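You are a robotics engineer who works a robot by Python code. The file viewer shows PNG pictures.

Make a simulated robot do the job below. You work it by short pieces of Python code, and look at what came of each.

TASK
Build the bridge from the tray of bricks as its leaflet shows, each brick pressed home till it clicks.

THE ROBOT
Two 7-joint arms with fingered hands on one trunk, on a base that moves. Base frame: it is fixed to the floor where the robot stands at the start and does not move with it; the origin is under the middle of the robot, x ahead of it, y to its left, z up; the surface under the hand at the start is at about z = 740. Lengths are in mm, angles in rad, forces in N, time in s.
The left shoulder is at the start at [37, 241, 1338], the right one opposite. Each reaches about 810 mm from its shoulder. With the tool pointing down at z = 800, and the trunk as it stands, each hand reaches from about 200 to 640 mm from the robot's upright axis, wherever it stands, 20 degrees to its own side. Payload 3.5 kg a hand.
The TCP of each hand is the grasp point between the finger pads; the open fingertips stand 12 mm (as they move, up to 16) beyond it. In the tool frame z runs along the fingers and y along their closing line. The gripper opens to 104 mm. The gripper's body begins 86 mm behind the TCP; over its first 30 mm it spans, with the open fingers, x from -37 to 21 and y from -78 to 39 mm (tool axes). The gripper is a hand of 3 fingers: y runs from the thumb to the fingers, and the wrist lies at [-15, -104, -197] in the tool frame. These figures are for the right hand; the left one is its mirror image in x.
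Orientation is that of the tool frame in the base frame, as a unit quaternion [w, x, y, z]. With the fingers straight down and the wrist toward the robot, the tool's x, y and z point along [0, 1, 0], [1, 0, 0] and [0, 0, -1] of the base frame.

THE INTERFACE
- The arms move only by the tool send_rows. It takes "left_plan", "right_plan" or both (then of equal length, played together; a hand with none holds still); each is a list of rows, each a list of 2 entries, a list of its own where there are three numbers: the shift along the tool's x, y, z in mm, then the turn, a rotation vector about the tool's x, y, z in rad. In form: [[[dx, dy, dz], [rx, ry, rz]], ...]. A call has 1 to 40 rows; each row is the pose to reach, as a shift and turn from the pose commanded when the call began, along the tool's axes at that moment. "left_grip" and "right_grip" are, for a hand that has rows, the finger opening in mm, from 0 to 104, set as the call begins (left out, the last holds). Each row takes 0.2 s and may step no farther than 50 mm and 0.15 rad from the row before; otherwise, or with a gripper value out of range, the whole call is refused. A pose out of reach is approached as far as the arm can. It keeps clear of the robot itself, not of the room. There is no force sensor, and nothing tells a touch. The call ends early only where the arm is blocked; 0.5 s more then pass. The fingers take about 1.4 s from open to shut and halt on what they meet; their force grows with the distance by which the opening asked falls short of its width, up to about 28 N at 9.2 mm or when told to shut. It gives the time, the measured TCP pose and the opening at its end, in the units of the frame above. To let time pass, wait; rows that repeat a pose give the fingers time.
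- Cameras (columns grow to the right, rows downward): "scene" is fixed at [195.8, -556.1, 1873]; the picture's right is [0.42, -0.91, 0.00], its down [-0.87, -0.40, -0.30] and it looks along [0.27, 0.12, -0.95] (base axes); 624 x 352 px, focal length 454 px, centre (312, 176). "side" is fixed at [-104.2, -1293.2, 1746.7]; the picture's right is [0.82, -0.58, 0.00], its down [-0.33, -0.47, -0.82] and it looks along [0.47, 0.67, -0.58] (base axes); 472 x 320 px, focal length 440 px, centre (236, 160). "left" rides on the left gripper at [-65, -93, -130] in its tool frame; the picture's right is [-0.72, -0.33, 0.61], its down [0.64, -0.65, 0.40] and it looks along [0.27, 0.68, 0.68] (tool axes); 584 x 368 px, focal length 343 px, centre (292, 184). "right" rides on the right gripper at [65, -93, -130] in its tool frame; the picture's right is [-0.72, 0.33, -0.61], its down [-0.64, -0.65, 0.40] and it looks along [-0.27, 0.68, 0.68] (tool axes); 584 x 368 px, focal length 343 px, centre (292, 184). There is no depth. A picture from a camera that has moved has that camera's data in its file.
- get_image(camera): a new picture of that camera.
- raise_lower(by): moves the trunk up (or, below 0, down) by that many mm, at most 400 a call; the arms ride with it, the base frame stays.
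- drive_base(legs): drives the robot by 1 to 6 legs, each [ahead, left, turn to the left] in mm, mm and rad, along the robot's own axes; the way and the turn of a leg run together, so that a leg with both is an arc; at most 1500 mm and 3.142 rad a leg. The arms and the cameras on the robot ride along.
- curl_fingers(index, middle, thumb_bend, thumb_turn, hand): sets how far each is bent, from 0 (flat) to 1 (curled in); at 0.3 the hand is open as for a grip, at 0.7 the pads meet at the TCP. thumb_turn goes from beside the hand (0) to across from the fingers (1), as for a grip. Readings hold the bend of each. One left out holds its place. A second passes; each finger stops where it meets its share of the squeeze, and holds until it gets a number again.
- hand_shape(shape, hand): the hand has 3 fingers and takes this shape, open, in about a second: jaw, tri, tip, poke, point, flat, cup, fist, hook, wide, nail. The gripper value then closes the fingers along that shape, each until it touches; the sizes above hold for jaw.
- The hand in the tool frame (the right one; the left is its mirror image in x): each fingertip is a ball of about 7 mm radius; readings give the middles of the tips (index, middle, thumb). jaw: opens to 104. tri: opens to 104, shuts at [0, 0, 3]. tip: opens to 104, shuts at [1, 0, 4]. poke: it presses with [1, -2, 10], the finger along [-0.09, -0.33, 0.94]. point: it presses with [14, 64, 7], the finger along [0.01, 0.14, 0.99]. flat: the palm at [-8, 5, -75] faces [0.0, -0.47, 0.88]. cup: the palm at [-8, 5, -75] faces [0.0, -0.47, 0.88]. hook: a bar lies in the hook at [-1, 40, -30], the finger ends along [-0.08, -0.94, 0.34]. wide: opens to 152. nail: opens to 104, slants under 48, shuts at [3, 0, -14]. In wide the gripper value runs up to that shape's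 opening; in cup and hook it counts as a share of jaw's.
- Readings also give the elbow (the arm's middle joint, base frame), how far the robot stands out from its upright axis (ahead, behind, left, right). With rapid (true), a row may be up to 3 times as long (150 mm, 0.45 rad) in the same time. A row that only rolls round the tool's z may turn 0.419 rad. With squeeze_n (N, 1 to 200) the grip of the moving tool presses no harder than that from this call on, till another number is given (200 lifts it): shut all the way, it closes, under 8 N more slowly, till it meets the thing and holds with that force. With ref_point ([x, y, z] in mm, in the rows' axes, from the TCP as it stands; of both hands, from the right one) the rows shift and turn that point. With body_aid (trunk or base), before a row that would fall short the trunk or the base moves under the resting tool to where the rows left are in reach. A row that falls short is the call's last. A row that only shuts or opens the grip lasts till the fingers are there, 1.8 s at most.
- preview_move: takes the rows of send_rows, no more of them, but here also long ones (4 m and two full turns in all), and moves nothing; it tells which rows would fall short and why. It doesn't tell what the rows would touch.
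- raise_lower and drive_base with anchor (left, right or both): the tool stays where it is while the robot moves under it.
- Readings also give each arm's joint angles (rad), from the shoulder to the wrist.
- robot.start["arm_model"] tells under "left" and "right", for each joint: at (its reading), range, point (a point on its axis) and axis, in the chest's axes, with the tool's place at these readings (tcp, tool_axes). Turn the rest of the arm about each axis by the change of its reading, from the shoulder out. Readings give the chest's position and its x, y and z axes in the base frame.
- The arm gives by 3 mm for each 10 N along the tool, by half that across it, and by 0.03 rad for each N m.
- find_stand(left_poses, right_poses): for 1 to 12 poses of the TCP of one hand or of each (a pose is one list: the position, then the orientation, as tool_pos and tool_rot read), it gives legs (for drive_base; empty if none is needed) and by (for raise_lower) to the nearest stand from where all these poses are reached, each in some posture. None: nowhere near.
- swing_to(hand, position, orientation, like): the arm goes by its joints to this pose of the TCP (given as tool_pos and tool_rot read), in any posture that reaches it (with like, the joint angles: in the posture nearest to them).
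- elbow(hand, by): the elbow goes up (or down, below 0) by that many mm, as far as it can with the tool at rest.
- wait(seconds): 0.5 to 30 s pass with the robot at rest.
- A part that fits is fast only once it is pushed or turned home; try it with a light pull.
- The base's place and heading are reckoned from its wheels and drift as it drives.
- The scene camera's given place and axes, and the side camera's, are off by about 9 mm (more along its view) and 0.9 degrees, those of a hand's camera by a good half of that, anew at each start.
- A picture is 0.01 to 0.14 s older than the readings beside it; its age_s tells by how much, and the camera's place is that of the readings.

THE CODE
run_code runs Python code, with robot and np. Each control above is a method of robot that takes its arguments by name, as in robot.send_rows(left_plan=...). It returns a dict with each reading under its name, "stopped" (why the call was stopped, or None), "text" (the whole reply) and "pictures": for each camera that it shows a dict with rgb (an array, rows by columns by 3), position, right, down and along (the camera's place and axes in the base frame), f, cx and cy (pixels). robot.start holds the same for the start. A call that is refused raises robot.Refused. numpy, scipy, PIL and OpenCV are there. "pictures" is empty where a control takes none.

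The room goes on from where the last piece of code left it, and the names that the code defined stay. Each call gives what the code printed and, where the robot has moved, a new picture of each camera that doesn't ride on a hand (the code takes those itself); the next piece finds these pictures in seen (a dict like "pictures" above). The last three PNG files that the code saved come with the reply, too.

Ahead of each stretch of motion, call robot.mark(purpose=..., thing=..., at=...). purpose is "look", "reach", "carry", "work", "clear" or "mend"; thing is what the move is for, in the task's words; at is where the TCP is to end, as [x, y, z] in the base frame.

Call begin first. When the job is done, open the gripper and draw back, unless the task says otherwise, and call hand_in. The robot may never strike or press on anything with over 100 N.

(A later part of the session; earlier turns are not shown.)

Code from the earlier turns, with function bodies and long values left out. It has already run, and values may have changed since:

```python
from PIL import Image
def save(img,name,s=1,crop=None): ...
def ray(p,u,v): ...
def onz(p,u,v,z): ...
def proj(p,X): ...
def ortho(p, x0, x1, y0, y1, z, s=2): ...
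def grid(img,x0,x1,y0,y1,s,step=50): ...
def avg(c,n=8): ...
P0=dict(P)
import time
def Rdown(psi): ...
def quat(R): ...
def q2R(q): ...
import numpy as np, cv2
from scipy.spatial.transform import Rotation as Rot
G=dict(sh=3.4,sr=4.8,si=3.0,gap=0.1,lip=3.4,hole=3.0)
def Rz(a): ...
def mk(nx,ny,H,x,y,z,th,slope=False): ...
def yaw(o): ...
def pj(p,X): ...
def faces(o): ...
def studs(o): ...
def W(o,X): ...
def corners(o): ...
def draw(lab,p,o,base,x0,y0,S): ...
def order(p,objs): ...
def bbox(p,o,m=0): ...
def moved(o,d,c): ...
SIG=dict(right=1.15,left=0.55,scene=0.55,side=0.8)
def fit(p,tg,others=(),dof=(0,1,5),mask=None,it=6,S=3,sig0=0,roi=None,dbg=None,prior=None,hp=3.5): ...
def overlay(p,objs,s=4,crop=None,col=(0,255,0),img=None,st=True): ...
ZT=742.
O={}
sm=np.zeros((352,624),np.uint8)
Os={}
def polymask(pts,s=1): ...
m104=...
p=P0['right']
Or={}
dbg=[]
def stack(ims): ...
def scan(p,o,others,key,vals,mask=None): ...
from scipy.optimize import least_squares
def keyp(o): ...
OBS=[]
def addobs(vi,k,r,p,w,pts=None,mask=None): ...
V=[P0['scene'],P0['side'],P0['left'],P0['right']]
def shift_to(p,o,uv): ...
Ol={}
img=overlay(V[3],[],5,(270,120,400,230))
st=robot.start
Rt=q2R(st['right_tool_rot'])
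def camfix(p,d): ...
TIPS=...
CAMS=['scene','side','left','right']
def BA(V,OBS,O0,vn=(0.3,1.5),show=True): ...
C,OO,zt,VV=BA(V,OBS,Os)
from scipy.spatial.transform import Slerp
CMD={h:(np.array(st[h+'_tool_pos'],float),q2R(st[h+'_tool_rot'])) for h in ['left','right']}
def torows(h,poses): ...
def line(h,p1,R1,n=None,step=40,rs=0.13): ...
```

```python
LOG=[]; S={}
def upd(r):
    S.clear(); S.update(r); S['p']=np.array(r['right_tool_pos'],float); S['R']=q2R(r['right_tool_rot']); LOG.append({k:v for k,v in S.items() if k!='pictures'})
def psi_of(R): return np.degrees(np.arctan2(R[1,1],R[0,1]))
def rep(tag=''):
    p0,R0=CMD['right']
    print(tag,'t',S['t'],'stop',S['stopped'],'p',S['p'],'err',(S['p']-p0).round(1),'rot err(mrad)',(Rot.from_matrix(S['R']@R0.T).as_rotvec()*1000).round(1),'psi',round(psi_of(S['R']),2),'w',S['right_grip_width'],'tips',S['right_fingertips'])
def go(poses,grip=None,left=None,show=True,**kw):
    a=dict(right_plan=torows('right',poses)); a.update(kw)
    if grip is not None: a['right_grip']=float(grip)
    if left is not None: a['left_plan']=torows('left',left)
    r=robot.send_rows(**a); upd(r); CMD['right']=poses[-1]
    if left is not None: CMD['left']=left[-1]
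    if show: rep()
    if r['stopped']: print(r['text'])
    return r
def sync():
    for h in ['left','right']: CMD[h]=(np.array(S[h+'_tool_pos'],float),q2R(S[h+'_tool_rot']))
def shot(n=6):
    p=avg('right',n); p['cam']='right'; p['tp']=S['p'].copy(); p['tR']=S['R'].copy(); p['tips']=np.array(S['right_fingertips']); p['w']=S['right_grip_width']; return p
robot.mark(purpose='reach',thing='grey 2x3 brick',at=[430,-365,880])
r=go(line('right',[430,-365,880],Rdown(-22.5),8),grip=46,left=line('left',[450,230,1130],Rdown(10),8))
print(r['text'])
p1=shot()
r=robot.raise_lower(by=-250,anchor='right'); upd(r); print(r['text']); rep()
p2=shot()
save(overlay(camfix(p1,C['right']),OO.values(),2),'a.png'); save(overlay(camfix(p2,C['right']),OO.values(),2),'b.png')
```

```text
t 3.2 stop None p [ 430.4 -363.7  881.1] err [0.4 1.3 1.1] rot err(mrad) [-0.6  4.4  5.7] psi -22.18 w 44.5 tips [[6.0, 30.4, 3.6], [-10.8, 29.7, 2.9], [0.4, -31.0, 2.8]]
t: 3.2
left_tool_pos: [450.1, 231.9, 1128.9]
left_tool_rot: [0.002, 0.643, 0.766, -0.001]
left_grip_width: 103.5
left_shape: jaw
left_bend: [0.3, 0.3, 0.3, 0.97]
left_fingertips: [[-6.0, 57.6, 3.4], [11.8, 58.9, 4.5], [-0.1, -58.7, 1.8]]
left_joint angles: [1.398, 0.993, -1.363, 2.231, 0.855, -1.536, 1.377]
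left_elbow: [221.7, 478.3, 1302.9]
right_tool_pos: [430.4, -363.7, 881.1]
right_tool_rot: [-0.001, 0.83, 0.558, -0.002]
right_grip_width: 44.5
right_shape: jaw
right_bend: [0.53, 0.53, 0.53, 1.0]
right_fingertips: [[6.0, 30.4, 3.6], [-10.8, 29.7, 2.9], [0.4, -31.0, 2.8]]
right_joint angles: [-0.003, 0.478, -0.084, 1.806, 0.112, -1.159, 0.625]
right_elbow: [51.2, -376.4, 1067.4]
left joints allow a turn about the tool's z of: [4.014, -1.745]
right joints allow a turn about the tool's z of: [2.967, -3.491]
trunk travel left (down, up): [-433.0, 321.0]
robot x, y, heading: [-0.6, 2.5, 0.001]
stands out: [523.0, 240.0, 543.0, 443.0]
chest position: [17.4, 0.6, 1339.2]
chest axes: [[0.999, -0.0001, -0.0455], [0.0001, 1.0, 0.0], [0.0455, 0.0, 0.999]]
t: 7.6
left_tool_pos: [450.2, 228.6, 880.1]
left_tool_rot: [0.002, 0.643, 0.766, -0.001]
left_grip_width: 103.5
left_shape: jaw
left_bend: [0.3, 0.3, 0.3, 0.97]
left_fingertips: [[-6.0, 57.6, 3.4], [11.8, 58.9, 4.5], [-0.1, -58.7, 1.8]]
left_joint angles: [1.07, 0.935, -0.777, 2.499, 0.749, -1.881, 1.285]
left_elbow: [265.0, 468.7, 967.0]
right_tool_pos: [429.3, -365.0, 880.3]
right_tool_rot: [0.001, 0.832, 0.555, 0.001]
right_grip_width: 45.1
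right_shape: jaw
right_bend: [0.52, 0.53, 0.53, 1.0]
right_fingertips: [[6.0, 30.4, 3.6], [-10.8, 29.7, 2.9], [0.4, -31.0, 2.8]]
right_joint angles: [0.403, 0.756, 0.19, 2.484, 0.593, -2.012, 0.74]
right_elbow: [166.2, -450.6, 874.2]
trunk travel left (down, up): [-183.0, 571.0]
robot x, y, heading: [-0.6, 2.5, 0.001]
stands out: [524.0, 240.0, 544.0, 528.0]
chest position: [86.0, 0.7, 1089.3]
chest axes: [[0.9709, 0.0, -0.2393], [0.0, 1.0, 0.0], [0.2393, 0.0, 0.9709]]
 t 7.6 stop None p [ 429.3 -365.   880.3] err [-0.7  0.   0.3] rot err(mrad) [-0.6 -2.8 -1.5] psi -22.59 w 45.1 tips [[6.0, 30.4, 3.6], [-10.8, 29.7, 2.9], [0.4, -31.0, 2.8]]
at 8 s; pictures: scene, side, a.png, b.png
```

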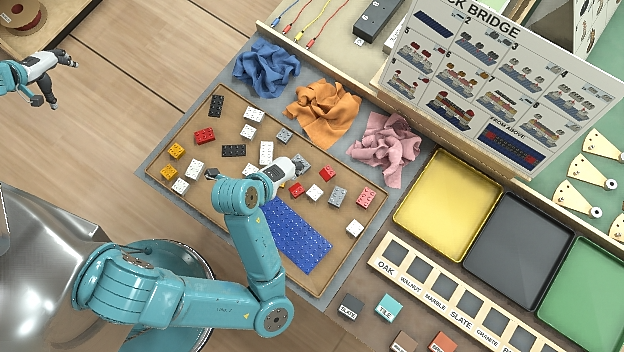

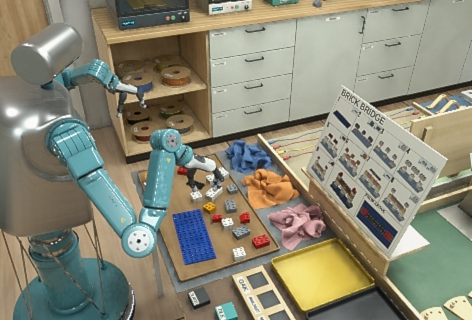

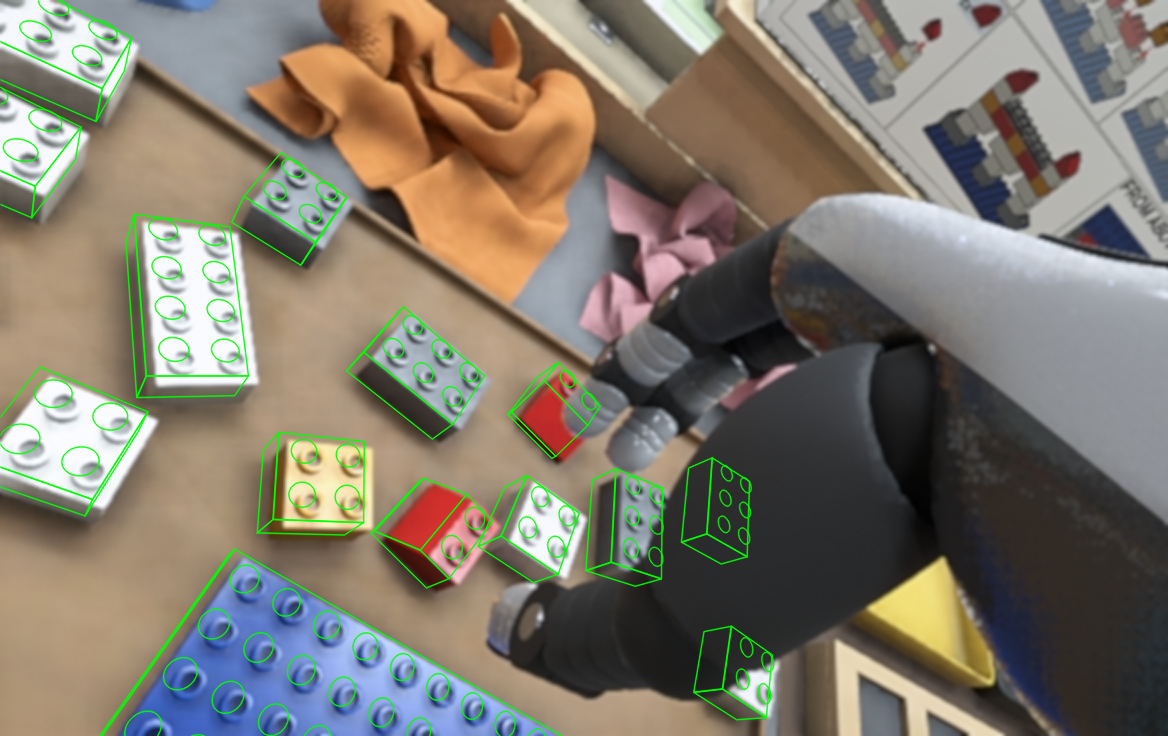

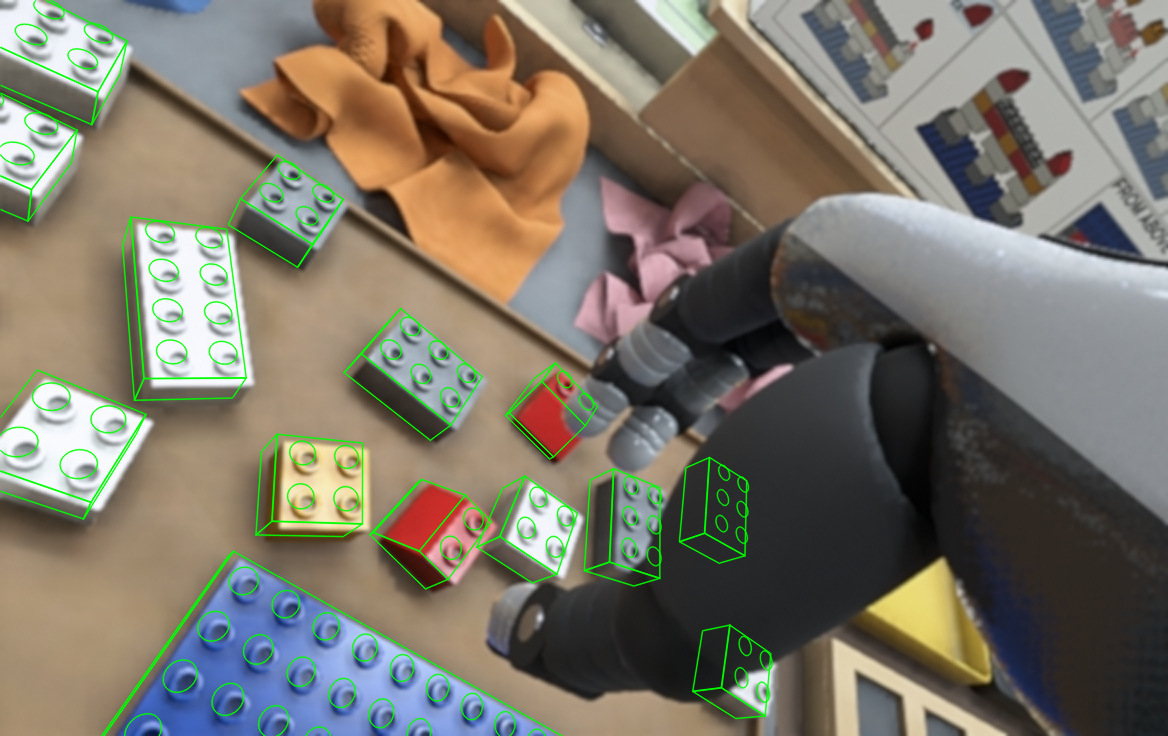

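```python
AM=robot.start['arm_model']['right']; AX=np.array(AM['axis']); AX/=np.linalg.norm(AX,axis=1)[:,None]; PT=np.array(AM['point']); Q0=np.array(AM['at']); RG=np.array(AM['range'])
T0=np.array(AM['tcp']); u_,_,vt_=np.linalg.svd(np.array(AM['tool_axes']).T); TR0=u_@vt_
def rod(a,t):
    K=np.array([[0,-a[2],a[1]],[a[2],0,-a[0]],[-a[1],a[0],0]]); return np.eye(3)+np.sin(t)*K+(1-np.cos(t))*K@K
def FK(q):
    R=np.eye(3); t=np.zeros(3); ax=[]; pt=[]
    for i in range(7):
        ax.append(R@AX[i]); pt.append(R@PT[i]+t); Ri=rod(AX[i],q[i]-Q0[i]); t=t+R@(PT[i]-Ri@PT[i]); R=R@Ri
    return R@T0+t,R@TR0,np.array(ax),np.array(pt)
def chest(by,dx=0,dy=0):
    s=-by/250; a=0.046+0.1957*s
    return np.array([16+70*s+dx,0.5+dy,1338+by]),Rot.from_rotvec([0,a,0]).as_matrix()
def IK(p,R,ch,q,it=40):
    p=ch[1].T@(p-ch[0]); R=ch[1].T@R; q=np.array(q,float)
    for k in range(it):
        t,Rr,ax,pt=FK(q); e=np.r_[(p-t)/300,Rot.from_matrix(R@Rr.T).as_rotvec()]
        J=np.vstack([np.cross(ax,t-pt).T/300,ax.T]); Ji=J.T@np.linalg.inv(J@J.T+1e-3*np.eye(6))
        g=np.exp(-(q-RG[:,0])*6)-np.exp(-(RG[:,1]-q)*6); g=np.clip(g,-1,1)
        dq=Ji@e+(np.eye(7)-np.linalg.pinv(J)@J)@g*0.25*(k<it-6); q=q+dq*min(1,0.4/(np.abs(dq).max()+1e-9))
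    m=np.minimum(q-RG[:,0],RG[:,1]-q); m[3]=min(m[3],q[3]-0.45)
    return q,(m.min() if np.linalg.norm(e)<0.01 else -1),int(m.argmin())+1,ch[0]+ch[1]@pt[3]
c_=chest(-250); t,Rr,_,_=FK(S['right_joint angles']); print(c_[0]+c_[1]@t)
PSI=dict(g3a=-22.5,g3b=-93,g2=-12,w2a=-93,w2b=-8,w2c=-18,w2d=-18,w2e=-10,w3a=2,w3b=-90,w4=-68,r3a=43,r3b=-100,y2a=-17,y2b=-19,y2c=12,k4a=-74,k4b=26,sR=-119,sL=-31)
NEED={k:(np.r_[OO[k]['t'][:2],762],PSI[k]) for k in PSI}
for nm,X,z in [('L',80,765),('Lh',80,900),('R',-88,765),('Rh',-80,900)]:
    NEED[nm]=(np.r_[W(OO['pl'],[X,0,0])[:2],z],-18.4)
qs=[0.1,0.6,0.1,1.9,0.3,-1.3,0.6]
for by,dx,dy in [(-250,0,0),(-200,0,0),(-170,0,0),(-140,0,0),(-250,-70,0),(-200,-40,0),(-200,-40,50),(-250,-70,60)]:
    res={k:IK(p,Rdown(a),chest(by,dx,dy),qs) for k,(p,a) in NEED.items()}
    print(by,dx,dy,{k:(round(float(v[1]),2),v[2]) for k,v in res.items() if v[1]<0.15},'min elbow z',round(min(v[3][2] for v in res.values())))
im=p2['rgb'][0:140,380:584]; im=cv2.resize(im,None,fx=6,fy=6,interpolation=cv2.INTER_CUBIC); Image.fromarray(im).rotate(52,expand=True,resample=Image.BICUBIC).save('a.png')
```

```text
[ 429.66144505 -364.3830029   878.40573444]
-250 0 0 {'w2a': (0.01, 6), 'w2e': (-0.02, 4), 'w3b': (-0.19, 2), 'k4a': (0.01, 6), 'L': (-0.04, 4), 'Lh': (-0.17, 4), 'Rh': (0.08, 4)} min elbow z 790
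-200 0 0 {'w2a': (0.08, 6), 'w2e': (0.12, 4), 'w3b': (-0.06, 2), 'k4a': (0.13, 6), 'L': (0.11, 4), 'Lh': (-0.12, 4), 'Rh': (0.12, 4)} min elbow z 835
-170 0 0 {'w2a': (0.13, 6), 'w3b': (-0.02, 6), 'Lh': (-0.06, 4)} min elbow z 863
-140 0 0 {'w3b': (0.03, 6), 'k4a': (-0.27, 4), 'Lh': (0.01, 4)} min elbow z 892
-250 -70 0 {'w2a': (0.08, 6), 'w3b': (-0.21, 6), 'k4a': (-0.25, 4), 'Lh': (0.07, 4)} min elbow z 782
-200 -40 0 {'w2a': (0.12, 6), 'w3b': (-0.09, 6), 'k4a': (-0.25, 4), 'Lh': (0.02, 4)} min elbow z 832
-200 -40 50 {'w2e': (0.15, 4), 'w3b': (0.01, 6), 'sR': (0.15, 4), 'Lh': (0.1, 4)} min elbow z 831
-250 -70 60 {'w2a': (0.14, 6), 'w2e': (0.07, 4), 'w3b': (-0.08, 6), 'sR': (0.06, 4)} min elbow z 785
at 8 s; pictures: a.png
```

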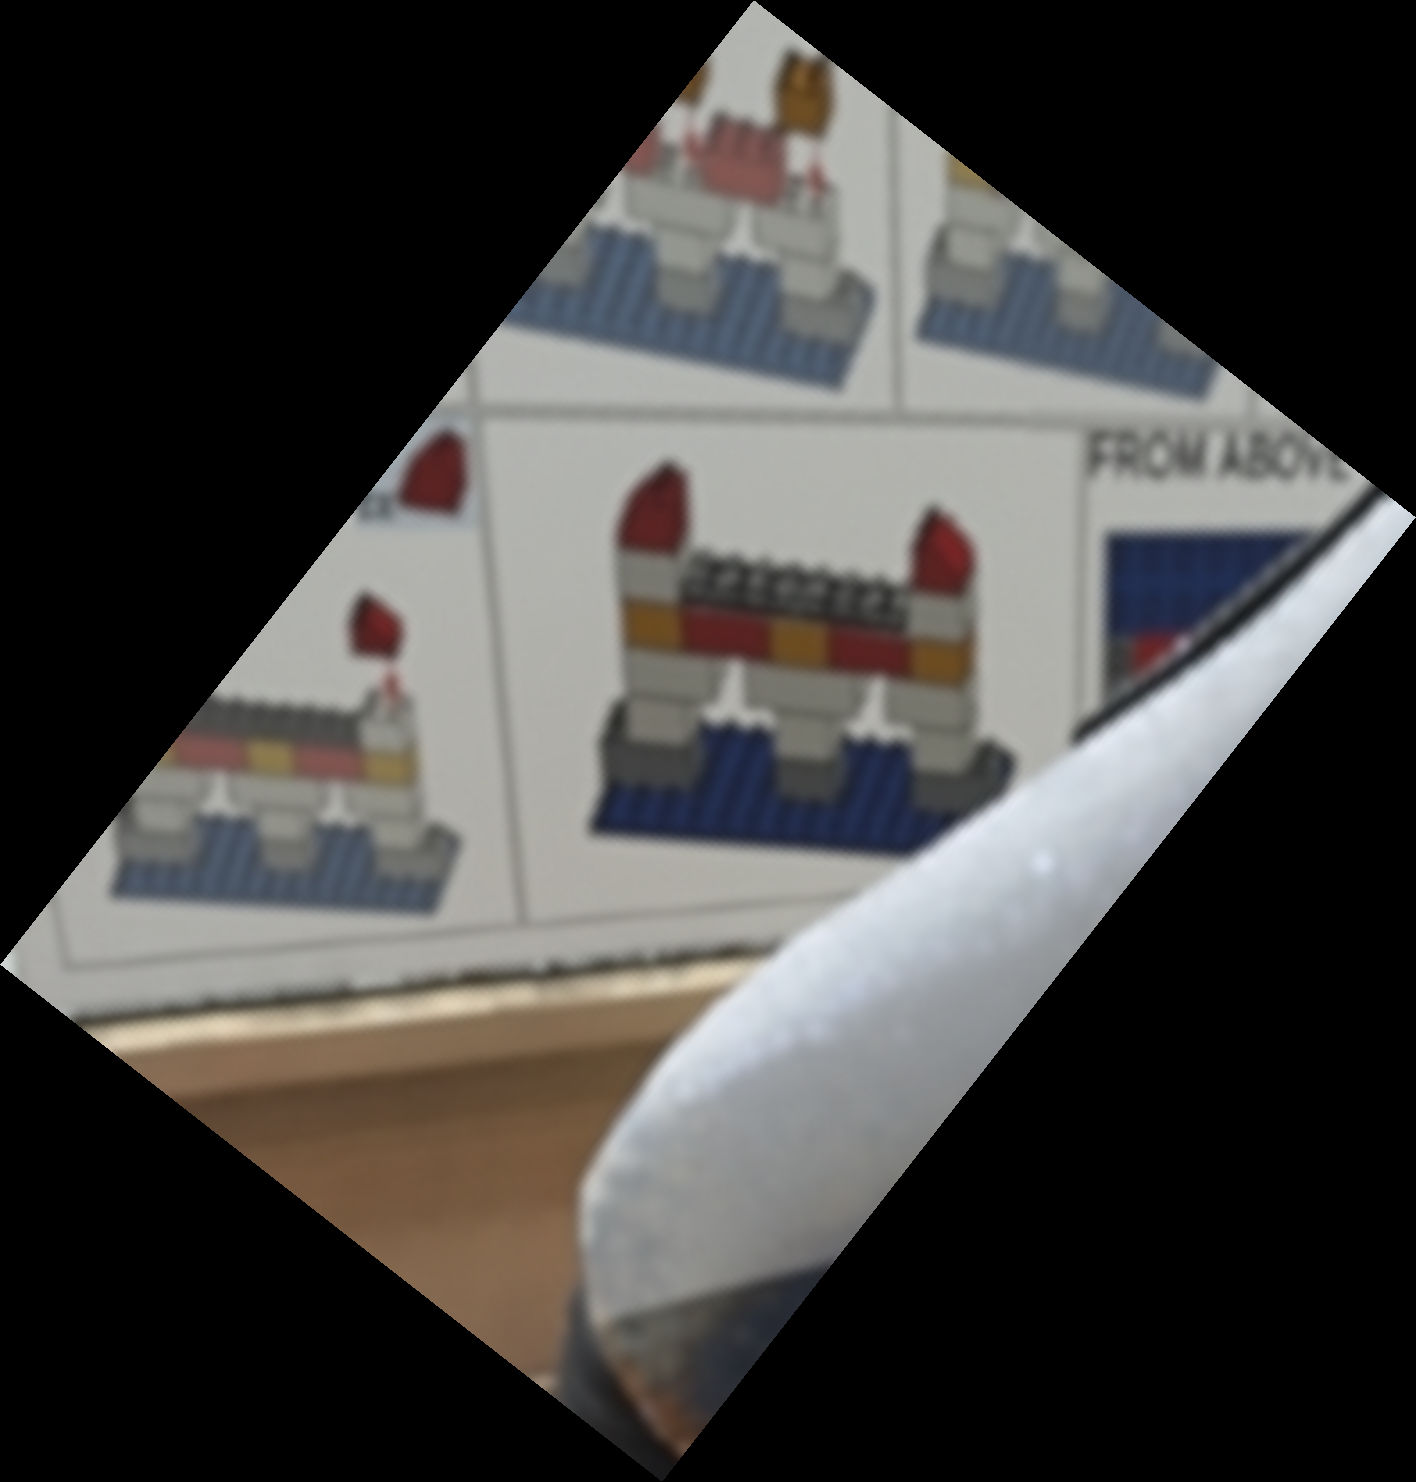

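```python
def dil(m,r): return cv2.dilate(m,cv2.getStructuringElement(cv2.MORPH_ELLIPSE,(2*r+1,)*2))
m46=dil(polymask([[[560,412],[578,382],[596,352],[630,322],[660,292],[700,262],[780,220],[820,192],[900,196],[1168,255],[1168,736],[1030,736],[935,562],[850,625],[760,675],[700,702],[590,698],[520,672],[486,648],[490,598],[520,582],[600,584],[645,560],[665,500],[700,445],[680,440],[650,472],[615,468],[606,436],[575,438]]],2),2)
def visible(p,o,mask,frac=0.5):
    X=np.vstack([corners(o),studs(o)]); Xw=W(o,X)
    if ((Xw-p['position'])@p['along']).min()<30: return 0
    uv=pj(p,Xw); ok=(uv[:,0]>2)&(uv[:,0]<582)&(uv[:,1]>2)&(uv[:,1]<366)
    ok[ok]&=mask[uv[ok,1].astype(int),uv[ok,0].astype(int)]==0
    return ok.mean()
def addview(p,mask,keys=None,sig0=2,verbose=False):
    V.append(p); vi=len(V)-1; pc=camfix(p,C['right']); out={}
    for k in (keys or OO):
        v=visible(pc,OO[k],mask)
        if v<(0.75 if k!='pl' else 0.12): continue
        r=fit(pc,OO[k],[OO[j] for j in OO if j!=k],mask=mask,sig0=sig0,it=7,dof=(0,1,2,5) if k!='pl' else (0,1,2,3,4,5))
        if r is None: continue
        if verbose: print(vi,k,r['d'].round(1),round(r['q'],2))
        if r['q']<0.5: continue
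        out[k]=r['o']
        if k=='pl': addobs(vi,k,r,pc,1.5,pts=studs(r['o'])[::2],mask=mask)
        else: addobs(vi,k,r,pc,1,mask=mask)
    return out
o1=addview(p1,m46,verbose=True); o2=addview(p2,m46)
C,OO,zt,VV=BA(V,OBS,OO,vn=(0.4,2.5))
img=overlay(VV[-1],[],6,(230,150,370,360))
for f in p2['tips']:
    X=p2['tp']+p2['tR']@f; pc=camfix(p2,C['right']); uv=pj(pc,X); rr=7*343/np.linalg.norm(X-pc['position']); print(uv,rr)
    cv2.circle(img,tuple(((uv-[230,150])*6).astype(int)),int(rr*6),(0,255,0),1)
save(img,'b.png')
robot.mark(purpose='reach',thing='grey 2x3 brick',at=[*OO['g3a']['t'][:2],795])
r=robot.raise_lower(by=105,anchor='right'); upd(r); rep(); print(S['right_joint angles'],S['chest position'])
sync()
go(line('right',[*OO['g3a']['t'][:2],795],Rdown(yaw(OO['g3a'])-90),4)); print(S['right_joint angles'],S['right_elbow'])
p3=shot()
save(overlay(camfix(p3,C['right']),OO.values(),2),'a.png')
```

```text
4 g2 [-3.3 -3.3  1.4  0.   0.   0.1] 0.79
4 g3a [-2.4 -3.1  1.4  0.   0.   0.1] 0.85
4 pl [-2.  -3.4  0.4 -0.2 -0.2  0. ] 0.73
4 sL [-2.  -3.3  1.   0.   0.   0.2] 0.86
4 w2b [ 0.1 -0.7  3.9  0.   0.   0.1] 0.18
4 w2c [-2.7 -2.3  2.8  0.   0.   0.1] 0.88
4 w4 [-3.5 -3.6  2.1  0.   0.   0.1] 0.91
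4 y2c [ 3.8 -4.3 -4.7  0.   0.   0.3] 0.35
scene [-5.5  2.1 -8.9 -3.1 -0.3 21.1] [5.8 5.2 3.2 4.8 5.3 5.5]
side [ 0.  0. -0. -0. -0.  0.] [ 6.  6. 10.  9.  9.  9.]
left [-2.   3.7  2.7 -3.8 -4.   3.4] [2.6 3.5 3.  5.6 5.  5. ]
right [-0.4  0.2 -3.8  1.9 -3.   6.6] [0.8 1.1 2.5 3.1 3.1 3.7]
zt [747.64   6.78] [1.8  0.42]
0 scene 0.22 [-0.02  0.01 -0.01 -0.23 -0.02  0.66]
2 left 0.3 [-0.03  0.04  0.02 -0.8  -0.83  0.73]
3 right 0.15 [ 0.19  0.19 -0.28 -0.27  1.13 -1.04]
4 right 0.08 [-0.24 -0.15 -0.01  0.48 -1.66  1.66]
5 right 0.11 [ 0.03 -0.02  0.25  0.23 -0.29  0.59]
[294.53308383 203.18100772] 12.335843065316464
[315.86460019 221.76062045] 12.03574847603626
[260.42010952 305.23539533] 14.712521894268935
 t 9.8 stop None p [ 430.5 -366.1  879.2] err [ 0.5 -1.1 -0.8] rot err(mrad) [ 0.  -0.  -1.5] psi -22.59 w 45.1 tips [[6.0, 30.4, 3.6], [-10.8, 29.7, 2.9], [0.4, -31.0, 2.8]]
[0.112, 0.665, 0.04, 2.262, 0.332, -1.62, 0.695] [50.2, -0.6, 1193.8]
 t 11.1 stop None p [ 521.3 -365.   796. ] err [-1.3  2.3  1. ] rot err(mrad) [-1.1  1.7  2.8] psi -22.43 w 45.2 tips [[6.0, 30.4, 3.6], [-10.8, 29.7, 2.9], [0.4, -31.0, 2.8]]
[0.34, 0.536, -0.162, 1.759, 0.201, -1.321, 0.63] [150.1, -389.2, 940.4]
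at 11 s; pictures: scene, side, b.png, a.png
```

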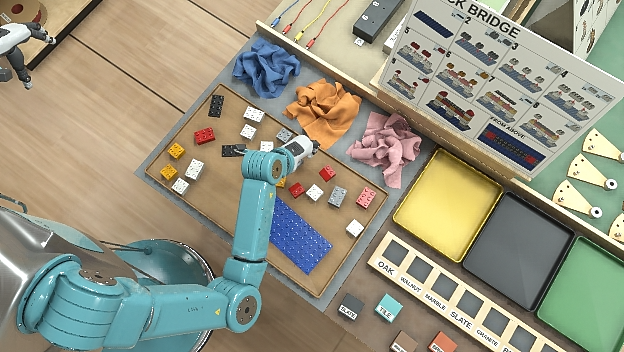

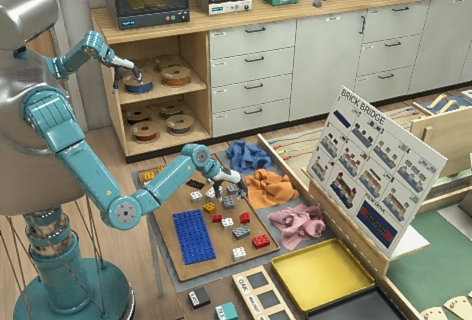

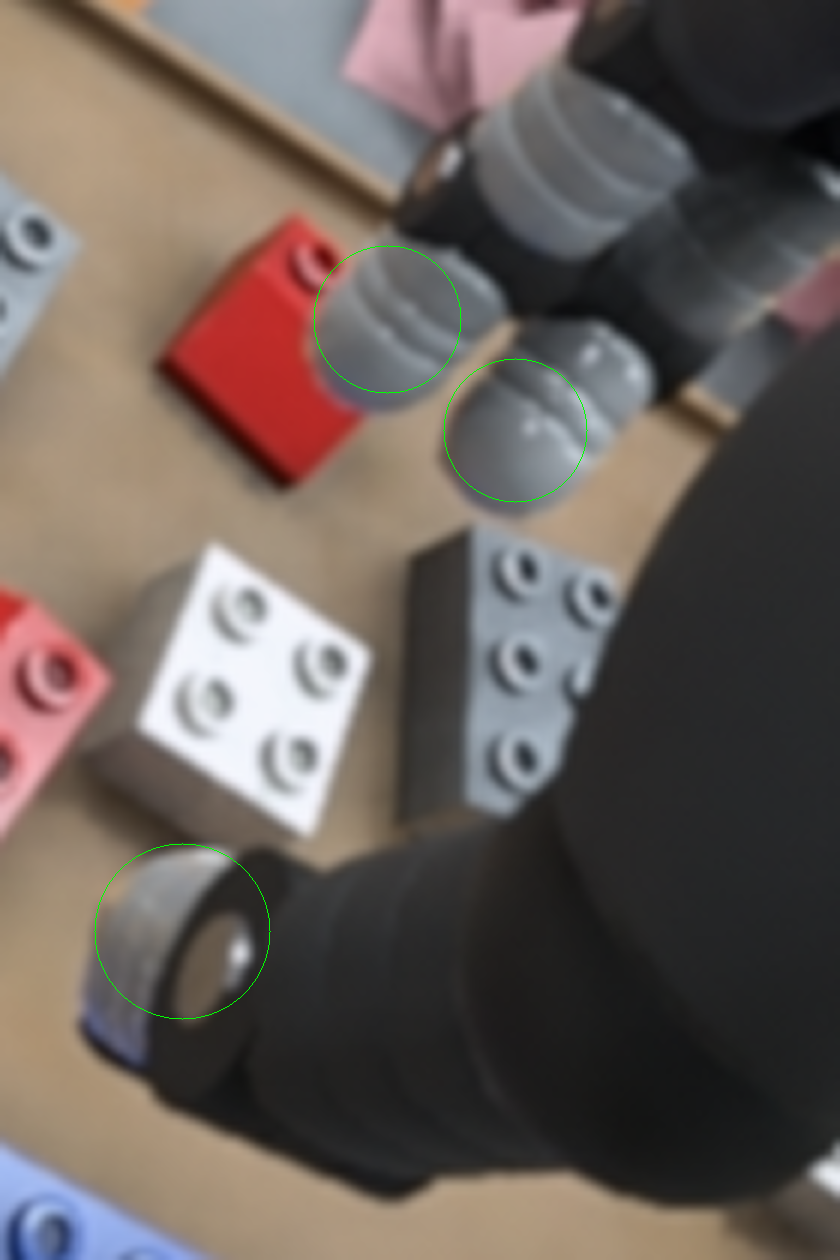

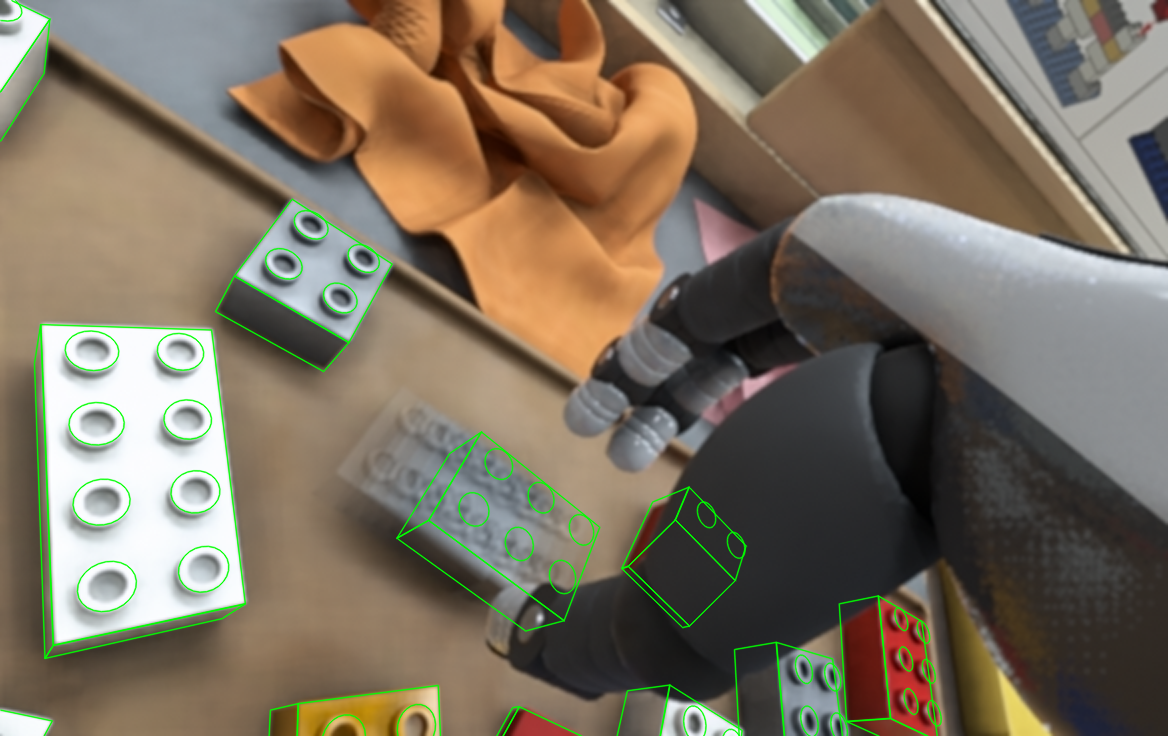

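```python
ims=[]
for i in range(4):
    r=robot.get_image(camera='right'); q=r['pictures']['right']; ims.append(q['rgb'][150:368,120:380]); print(r['text'][:150],r['taken'],q['age_s'])
save(np.vstack([np.hstack(ims[:2]),np.hstack(ims[2:])]),'a.png',2.5)
q=robot.get_image(camera='side')['pictures']['side']; save(q['rgb'],'b.png',7,(170,135,300,260))
```

```text
taken  0.05
taken  0.05
taken  0.05
taken  0.05
at 11 s; pictures: a.png, b.png
```

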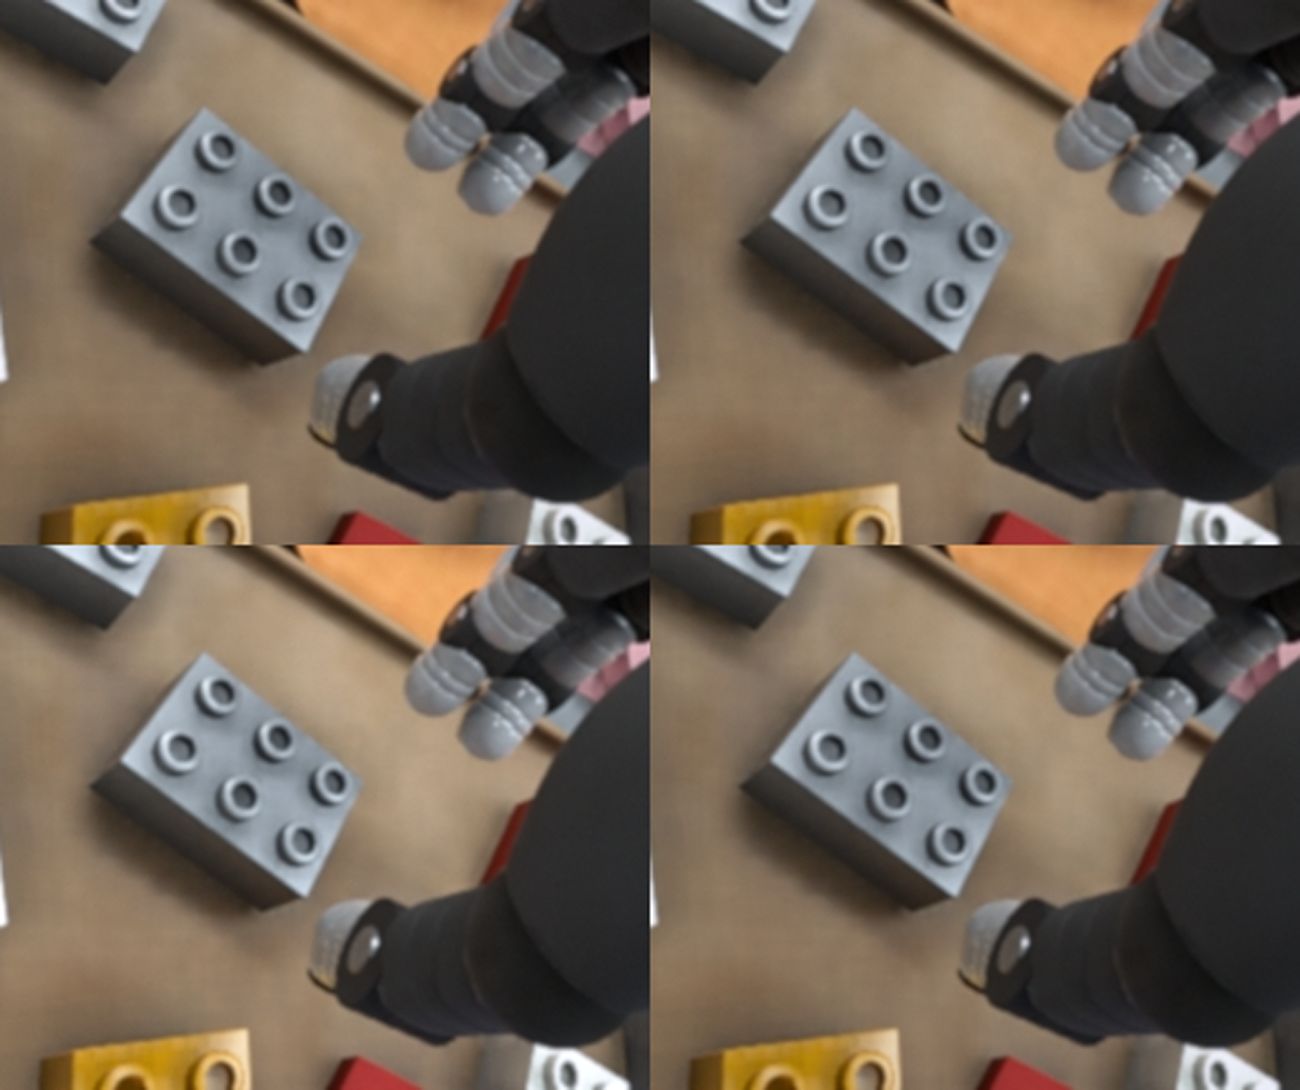

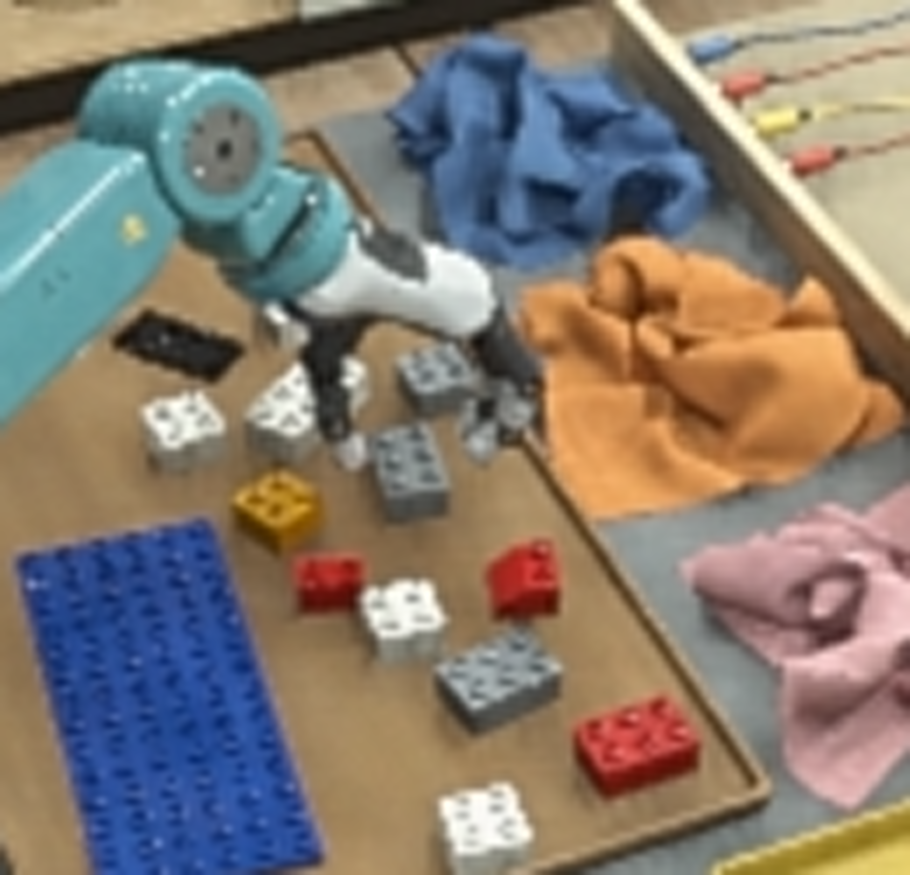

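```python
p3=shot()
for f,uv in zip(p2['tips'][:2],[(293.0,206.7),(315.3,224.2)]): TIPS.append((5,p2['tp']+p2['tR']@f,np.array(uv)))
pc=camfix(p3,C['right'])
OO['g3a_old']=OO['g3a']
for i,o in enumerate(OBS):
    if o[1]=='g3a': OBS[i]=(o[0],'g3a_old')+o[2:]
g=shift_to(pc,OO['g3a'],(217,236)); r=fit(pc,g,[],mask=m46,sig0=3,it=9); print(r['o']['t'],yaw(r['o']),r['q'])
OO['g3a']=r['o']
for k,key,vals in [('g3a','H',[18,18.6,19.2,19.8,20.5]),('g3a','sh',[3.4,4,4.5,5]),('w4','sh',[3.4,4,4.5,5]),('g3a','sr',[4.2,4.5,4.8]),('w4','sr',[4.2,4.5,4.8]),('g3a','si',[2.6,2.9,3.2]),('w4','si',[2.6,2.9,3.2]),('g3a','hole',[2,3,4,5]),('w4','hole',[2,3,4,5]),('g3a','gap',[0,0.1,0.2,0.4]),('w4','gap',[0,0.1,0.2,0.4])]:
    print(k,key,[(a,b,float(c)) for a,b,c in scan(pc,OO[k],[],key,vals,m46)])
for s_ in [0.8,1.0,1.15,1.3,1.5]:
    SIG['right']=s_; print(s_,fit(pc,OO['g3a'],[],mask=m46,it=2)['q'],fit(pc,OO['w4'],[],mask=m46,it=2)['q'])
SIG['right']=1.15
```

```text
[ 528.38435935 -341.41012066  747.63851788] 67.05137558204122 0.864192844139365
g3a H [(18, 0.864, 766.9), (18.6, 0.863, 766.7), (19.2, 0.863, 766.7), (19.8, 0.862, 766.7), (20.5, 0.86, 766.7)]
g3a sh [(3.4, 0.834, 768.1), (4, 0.861, 767.5), (4.5, 0.863, 766.7), (5, 0.849, 766.4)]
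w4 sh [(3.4, 0.877, 767.5), (4, 0.884, 767.4), (4.5, 0.871, 767.2), (5, 0.847, 767.0)]
g3a sr [(4.2, 0.826, 766.9), (4.5, 0.863, 766.7), (4.8, 0.859, 766.9)]
w4 sr [(4.2, 0.78, 767.1), (4.5, 0.871, 767.2), (4.8, 0.886, 767.3)]
g3a si [(2.6, 0.836, 766.9), (2.9, 0.863, 766.7), (3.2, 0.848, 766.6)]
w4 si [(2.6, 0.847, 767.4), (2.9, 0.871, 767.2), (3.2, 0.82, 767.1)]
g3a hole [(2, 0.868, 766.3), (3, 0.869, 766.6), (4, 0.863, 766.7), (5, 0.854, 766.8)]
w4 hole [(2, 0.854, 767.0), (3, 0.868, 767.0), (4, 0.871, 767.2), (5, 0.867, 767.3)]
g3a gap [(0, 0.859, 766.4), (0.1, 0.863, 766.7), (0.2, 0.864, 767.1), (0.4, 0.856, 767.8)]
w4 gap [(0, 0.863, 766.7), (0.1, 0.871, 767.2), (0.2, 0.871, 767.6), (0.4, 0.837, 768.2)]
0.8 0.8661976521876971 0.8613858191736368
1.0 0.8690942409088714 0.8695895633318952
1.15 0.8642187915011116 0.8705158407803294
1.3 0.8536726642326904 0.8676598812002332
1.5 0.8323955978852267 0.8576270150965362
at 11 s; pictures: none, as the robot has not moved
```

```python
G.update(sh=4.2,sr=4.65,si=2.9,hole=3.5,gap=0.15); SIG['right']=1.05
o3=addview(p3,m46,keys=['g3a','g2','w4'],sig0=1,verbose=True)
C,OO,zt,VV=BA(V,OBS,OO,vn=(0.4,2.5))
OLD={'g3a_old':OO.pop('g3a_old')}
def intool(p,o):
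    return p['tR'].T@(o['t']-p['tp']),p['tR'].T@o['R']
def arc(h,pts,step=40,rs=0.13,n=None):
    # smooth path through (p,R) way points
    from scipy.interpolate import PchipInterpolator
    pts=[CMD[h]]+pts; Pp=np.array([np.array(p,float) for p,R in pts]); Rs=Rot.from_matrix([R for p,R in pts])
    d=np.r_[0,np.cumsum([max(np.linalg.norm(Pp[i+1]-Pp[i])/step,(Rs[i+1]*Rs[i].inv()).magnitude()/rs,0.3) for i in range(len(pts)-1)])]
    n=n or int(np.ceil(d[-1]*1.1)); s=np.arange(1,n+1)/n*d[-1]; s[-1]=d[-1]
    return list(zip(PchipInterpolator(d,Pp)(s),Slerp(d,Rs)(s).as_matrix()))
g=OO['g3a']; Rg=Rdown(yaw(g)-90); tgt=g['t']+[0,0,16]+Rg[:,0]*1.5+Rg[:,1]*0.3; print(tgt,yaw(g))
robot.mark(purpose='reach',thing='grey 2x3 brick',at=tgt.tolist())
go([(tgt+[0,0,24]-Rg[:,0]*8,Rg),(tgt+[0,0,12],Rg),(tgt+[0,0,3],Rg),(tgt,Rg)])
p4=shot(); pc=camfix(p4,C['right'])
r=fit(pc,g,[],mask=m46,sig0=2,it=7,dof=(0,1,2,5)); print(r['d'],r['q'],intool(p4,r['o']))
img=overlay(pc,[r['o']],5,(190,150,400,350))
for f in p4['tips']:
    X=p4['tp']+p4['tR']@f; uv=pj(pc,X); rr=7*343/np.linalg.norm(X-pc['position'])
    cv2.circle(img,tuple(((uv-[190,150])*5).astype(int)),int(rr*5),(255,0,0),1)
save(img,'a.png')
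```

```text
6 g3a [-0.1  0.1  0.4  0.   0.  -0. ] 0.87
6 g2 [-0.1 -0.1  0.4  0.   0.   0. ] 0.88
6 w4 [-0.3 -0.1  0.7  0.   0.   0. ] 0.89
scene [-5.5  1.7 -8.4 -2.8  0.5 21.8] [5.8 5.  3.  4.7 5.2 4.9]
side [ 0. -0.  0. -0.  0.  0.] [ 6.  6. 10.  9.  9.  9.]
left [-1.8  2.7  3.5 -3.1 -4.2  3.3] [2.6 3.  2.8 5.  5.1 4.7]
right [-0.3 -0.7 -2.8  1.6 -1.9  7.3] [0.6 0.8 2.2 2.7 2.5 3.2]
zt [747.76   6.67] [1.57 0.38]
0 scene 0.22 [-0.02  0.01 -0.01 -0.21  0.04  0.66]
2 left 0.3 [-0.03  0.04  0.03 -0.68 -0.85  0.71]
3 right 0.15 [ 0.22  0.38 -0.32 -0.44  1.53 -1.19]
4 right 0.08 [-0.21 -0.16 -0.11  0.59 -1.6   1.79]
5 right 0.11 [ 0.07 -0.09  0.14  0.21 -0.31  0.63]
6 right 0.05 [-0.08 -0.05  0.24  0.03 -0.1   0.04]
[ 530.63871871 -340.54553792  763.76153851] 66.95734776381363
 t 12.4 stop None p [ 530.3 -338.2  763.8] err [-0.3  2.3  0. ] rot err(mrad) [-1.7 -1.1  0.7] psi -23.0 w 45.2 tips [[6.0, 30.4, 3.6], [-10.8, 29.7, 2.9], [0.4, -31.0, 2.8]]
[1.26530266 2.06334539 0.97298206 0.         0.         0.16207936] 0.4601662849587137 (array([-1.11613802,  1.26055254, 15.06884351]), array([[ 0.99997215, -0.00738134, -0.00110371],
       [-0.00737949, -0.99997138,  0.00166756],
       [-0.00111599, -0.00165937, -0.999998  ]]))
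at 12 s; pictures: scene, side, a.png
```

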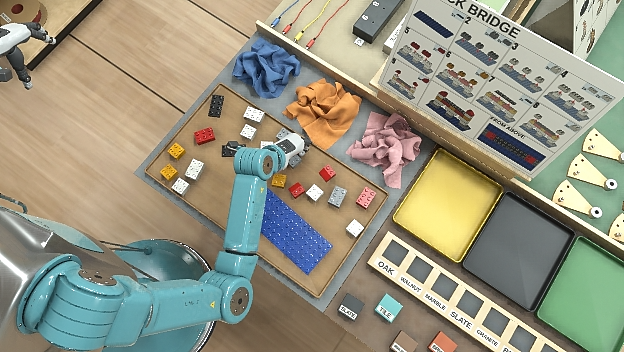

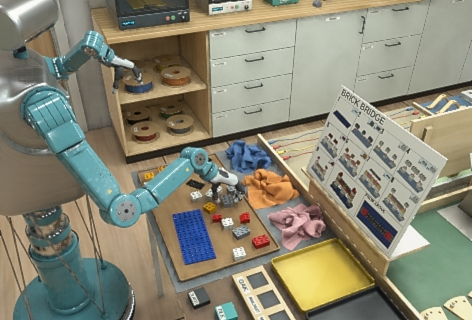

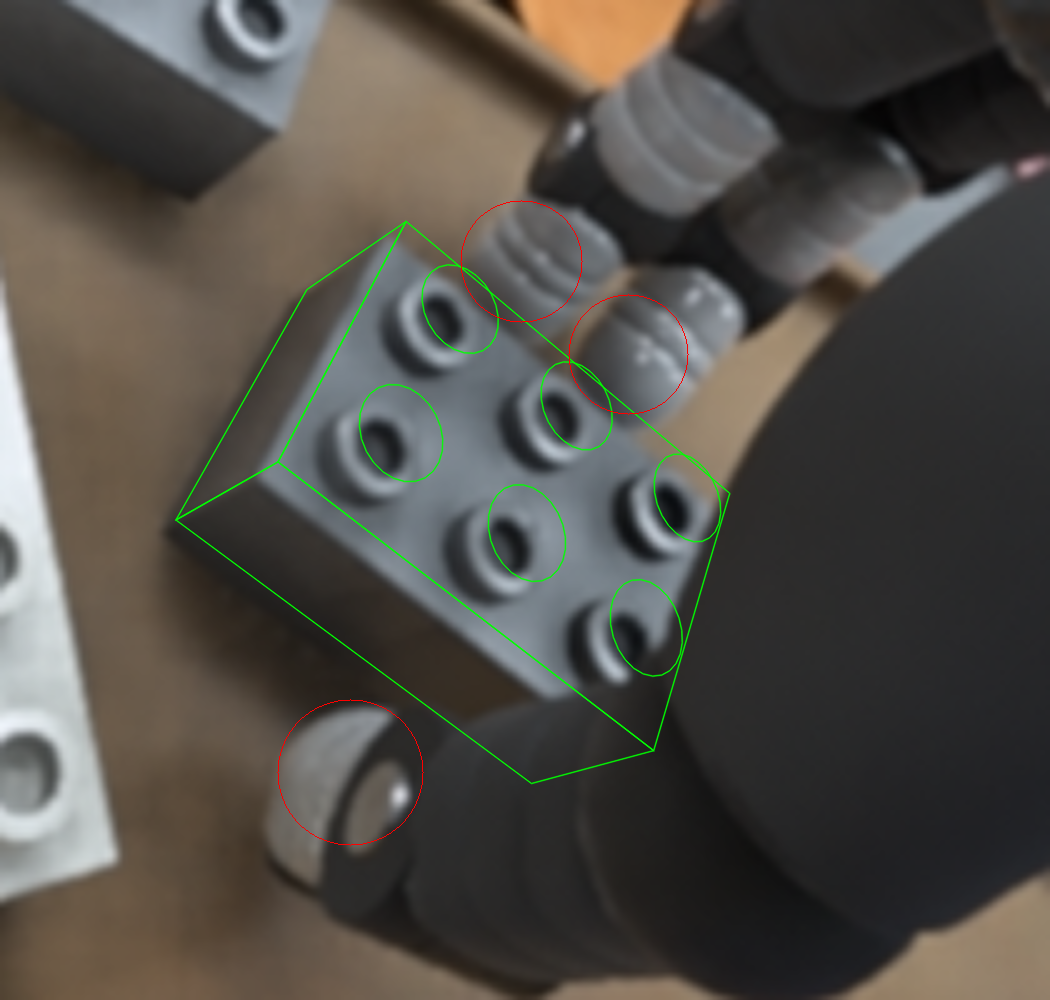

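```python
def rfit(p,tg,others=(),mask=None,dof=(0,1,5),rad=2.4,step=1.2,good=0.75,it=5,**kw):
    if isinstance(tg,dict): tg=[tg]
    r=fit(p,tg,others,mask=mask,dof=dof,it=it,**kw)
    if r is not None and r['q']>=good and r['last']<0.15: return r
    c=tg[0]['t']; best=[]
    for dx in np.arange(-rad,rad+.01,step):
        for dy in np.arange(-rad,rad+.01,step):
            T=[moved(o,np.array([dx,dy,0,0,0,0]),c) for o in tg]; e=fit(p,T,others,mask=mask,it=0,S=2,roi=kw.get('roi'))
            if e is not None: best.append((e['q'],dx,dy,T))
    if not best: return r
    best.sort(key=lambda a:-a[0]); r2=fit(p,best[0][3],others,mask=mask,dof=dof,it=it+1,**kw)
    if r2 is not None: r2['d'][:2]+=best[0][1:3]
    return r2 if (r is None or (r2 is not None and r2['q']>r['q'])) else r
t0=time.time()
r=rfit(pc,g,[],mask=m46,dof=(0,1,2,5)); print(r['d'],r['q'],r['sd'],intool(p4,r['o']),time.time()-t0)
r6=fit(pc,r['o'],[],mask=m46,dof=(0,1,2,3,4,5),it=5); print(r6['d'],r6['q'],r6['sd'],intool(p4,r6['o']))
for k in ['g2','w4']:
    rr=rfit(pc,OO[k],[],mask=m46,dof=(0,1,2,5)); print(k,rr['d'],rr['q'])
save(overlay(pc,[r['o']],4,(190,150,400,350)),'a.png')
```

```text
[1.05032068 2.37873772 1.43530371 0.         0.         0.1703067 ] 0.4609700526460885 [0.135454   0.19065779 0.25762445 0.05009826] (array([-0.91033542,  0.94019426, 14.60575956]), array([[ 0.99996903, -0.00779269, -0.00110371],
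       [-0.00779084, -0.99996826,  0.00166756],
       [-0.00111667, -0.00165891, -0.999998  ]])) 1.9611155986785889
[ 0.14736309 -0.22428882 -0.28991363 -0.04014453 -0.10428527 -0.00531898] 0.46118463101890883 [0.13315519 0.19582648 0.2503116  0.09065781 0.10662152 0.07289571] (array([-1.05531115,  1.27022882, 14.89608437]), array([[ 0.99997082, -0.00752952, -0.00129011],
       [-0.00753452, -0.99996394, -0.00391735],
       [-0.00126057,  0.00392695, -0.99999149]]))
g2 [-1.16967493  0.41955359  0.33251354  0.          0.          0.04015776] 0.8676193082139376
w4 [-0.73756535  0.04701596 -0.14618648  0.          0.          0.03711143] 0.8979327991653366
at 12 s; pictures: a.png
```

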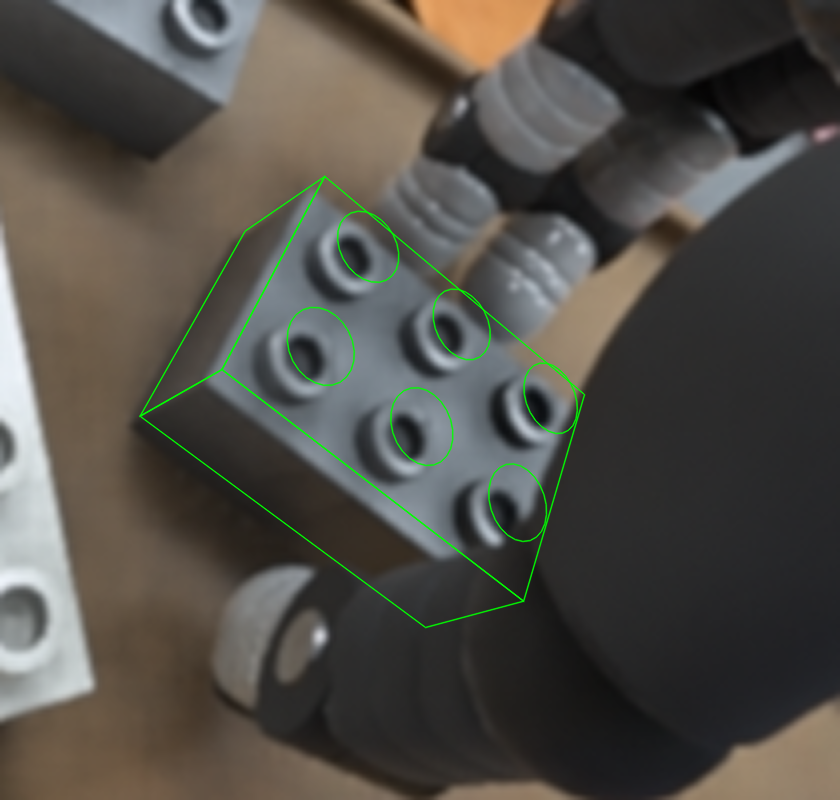

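```python
print(g['t'])
for dx in np.arange(-6,4.1,1):
    print(dx,[round(float(fit(pc,moved(g,np.array([dx,dy,0,0,0,0]),g['t']),[],mask=m46,it=0,S=2)['q']),2) for dy in np.arange(-4,6.1,1)])
save(overlay(pc,[g,OO['g2'],OO['w4']],3,(60,60,400,368)),'a.png')
```

```text
[ 529.7755302  -341.80843363  747.76153851]
-6.0 [0.05, 0.07, 0.05, 0.04, 0.04, 0.04, 0.04, 0.07, 0.09, 0.09, 0.07]
-5.0 [0.06, 0.08, 0.06, 0.06, 0.09, 0.09, 0.06, 0.06, 0.1, 0.17, 0.16]
-4.0 [0.09, 0.04, 0.01, 0.01, 0.06, 0.1, 0.11, 0.09, 0.08, 0.14, 0.2]
-3.0 [0.08, 0.13, 0.12, 0.08, 0.05, 0.06, 0.12, 0.18, 0.2, 0.19, 0.19]
-2.0 [0.08, 0.11, 0.13, 0.17, 0.15, 0.15, 0.18, 0.23, 0.3, 0.28, 0.25]
-1.0 [0.07, 0.08, 0.07, 0.1, 0.13, 0.19, 0.3, 0.5, 0.57, 0.34, 0.25]
0.0 [0.15, 0.18, 0.13, 0.12, 0.17, 0.25, 0.29, 0.65, 0.75, 0.42, 0.28]
1.0 [0.17, 0.19, 0.15, 0.15, 0.29, 0.39, 0.28, 0.3, 0.33, 0.25, 0.23]
2.0 [0.12, 0.16, 0.14, 0.12, 0.26, 0.42, 0.4, 0.27, 0.15, 0.13, 0.11]
3.0 [0.1, 0.2, 0.22, 0.11, 0.08, 0.17, 0.21, 0.16, 0.1, 0.1, 0.07]
4.0 [0.07, 0.19, 0.25, 0.2, 0.12, 0.09, 0.12, 0.1, 0.08, 0.09, 0.07]
at 12 s; pictures: a.png
```

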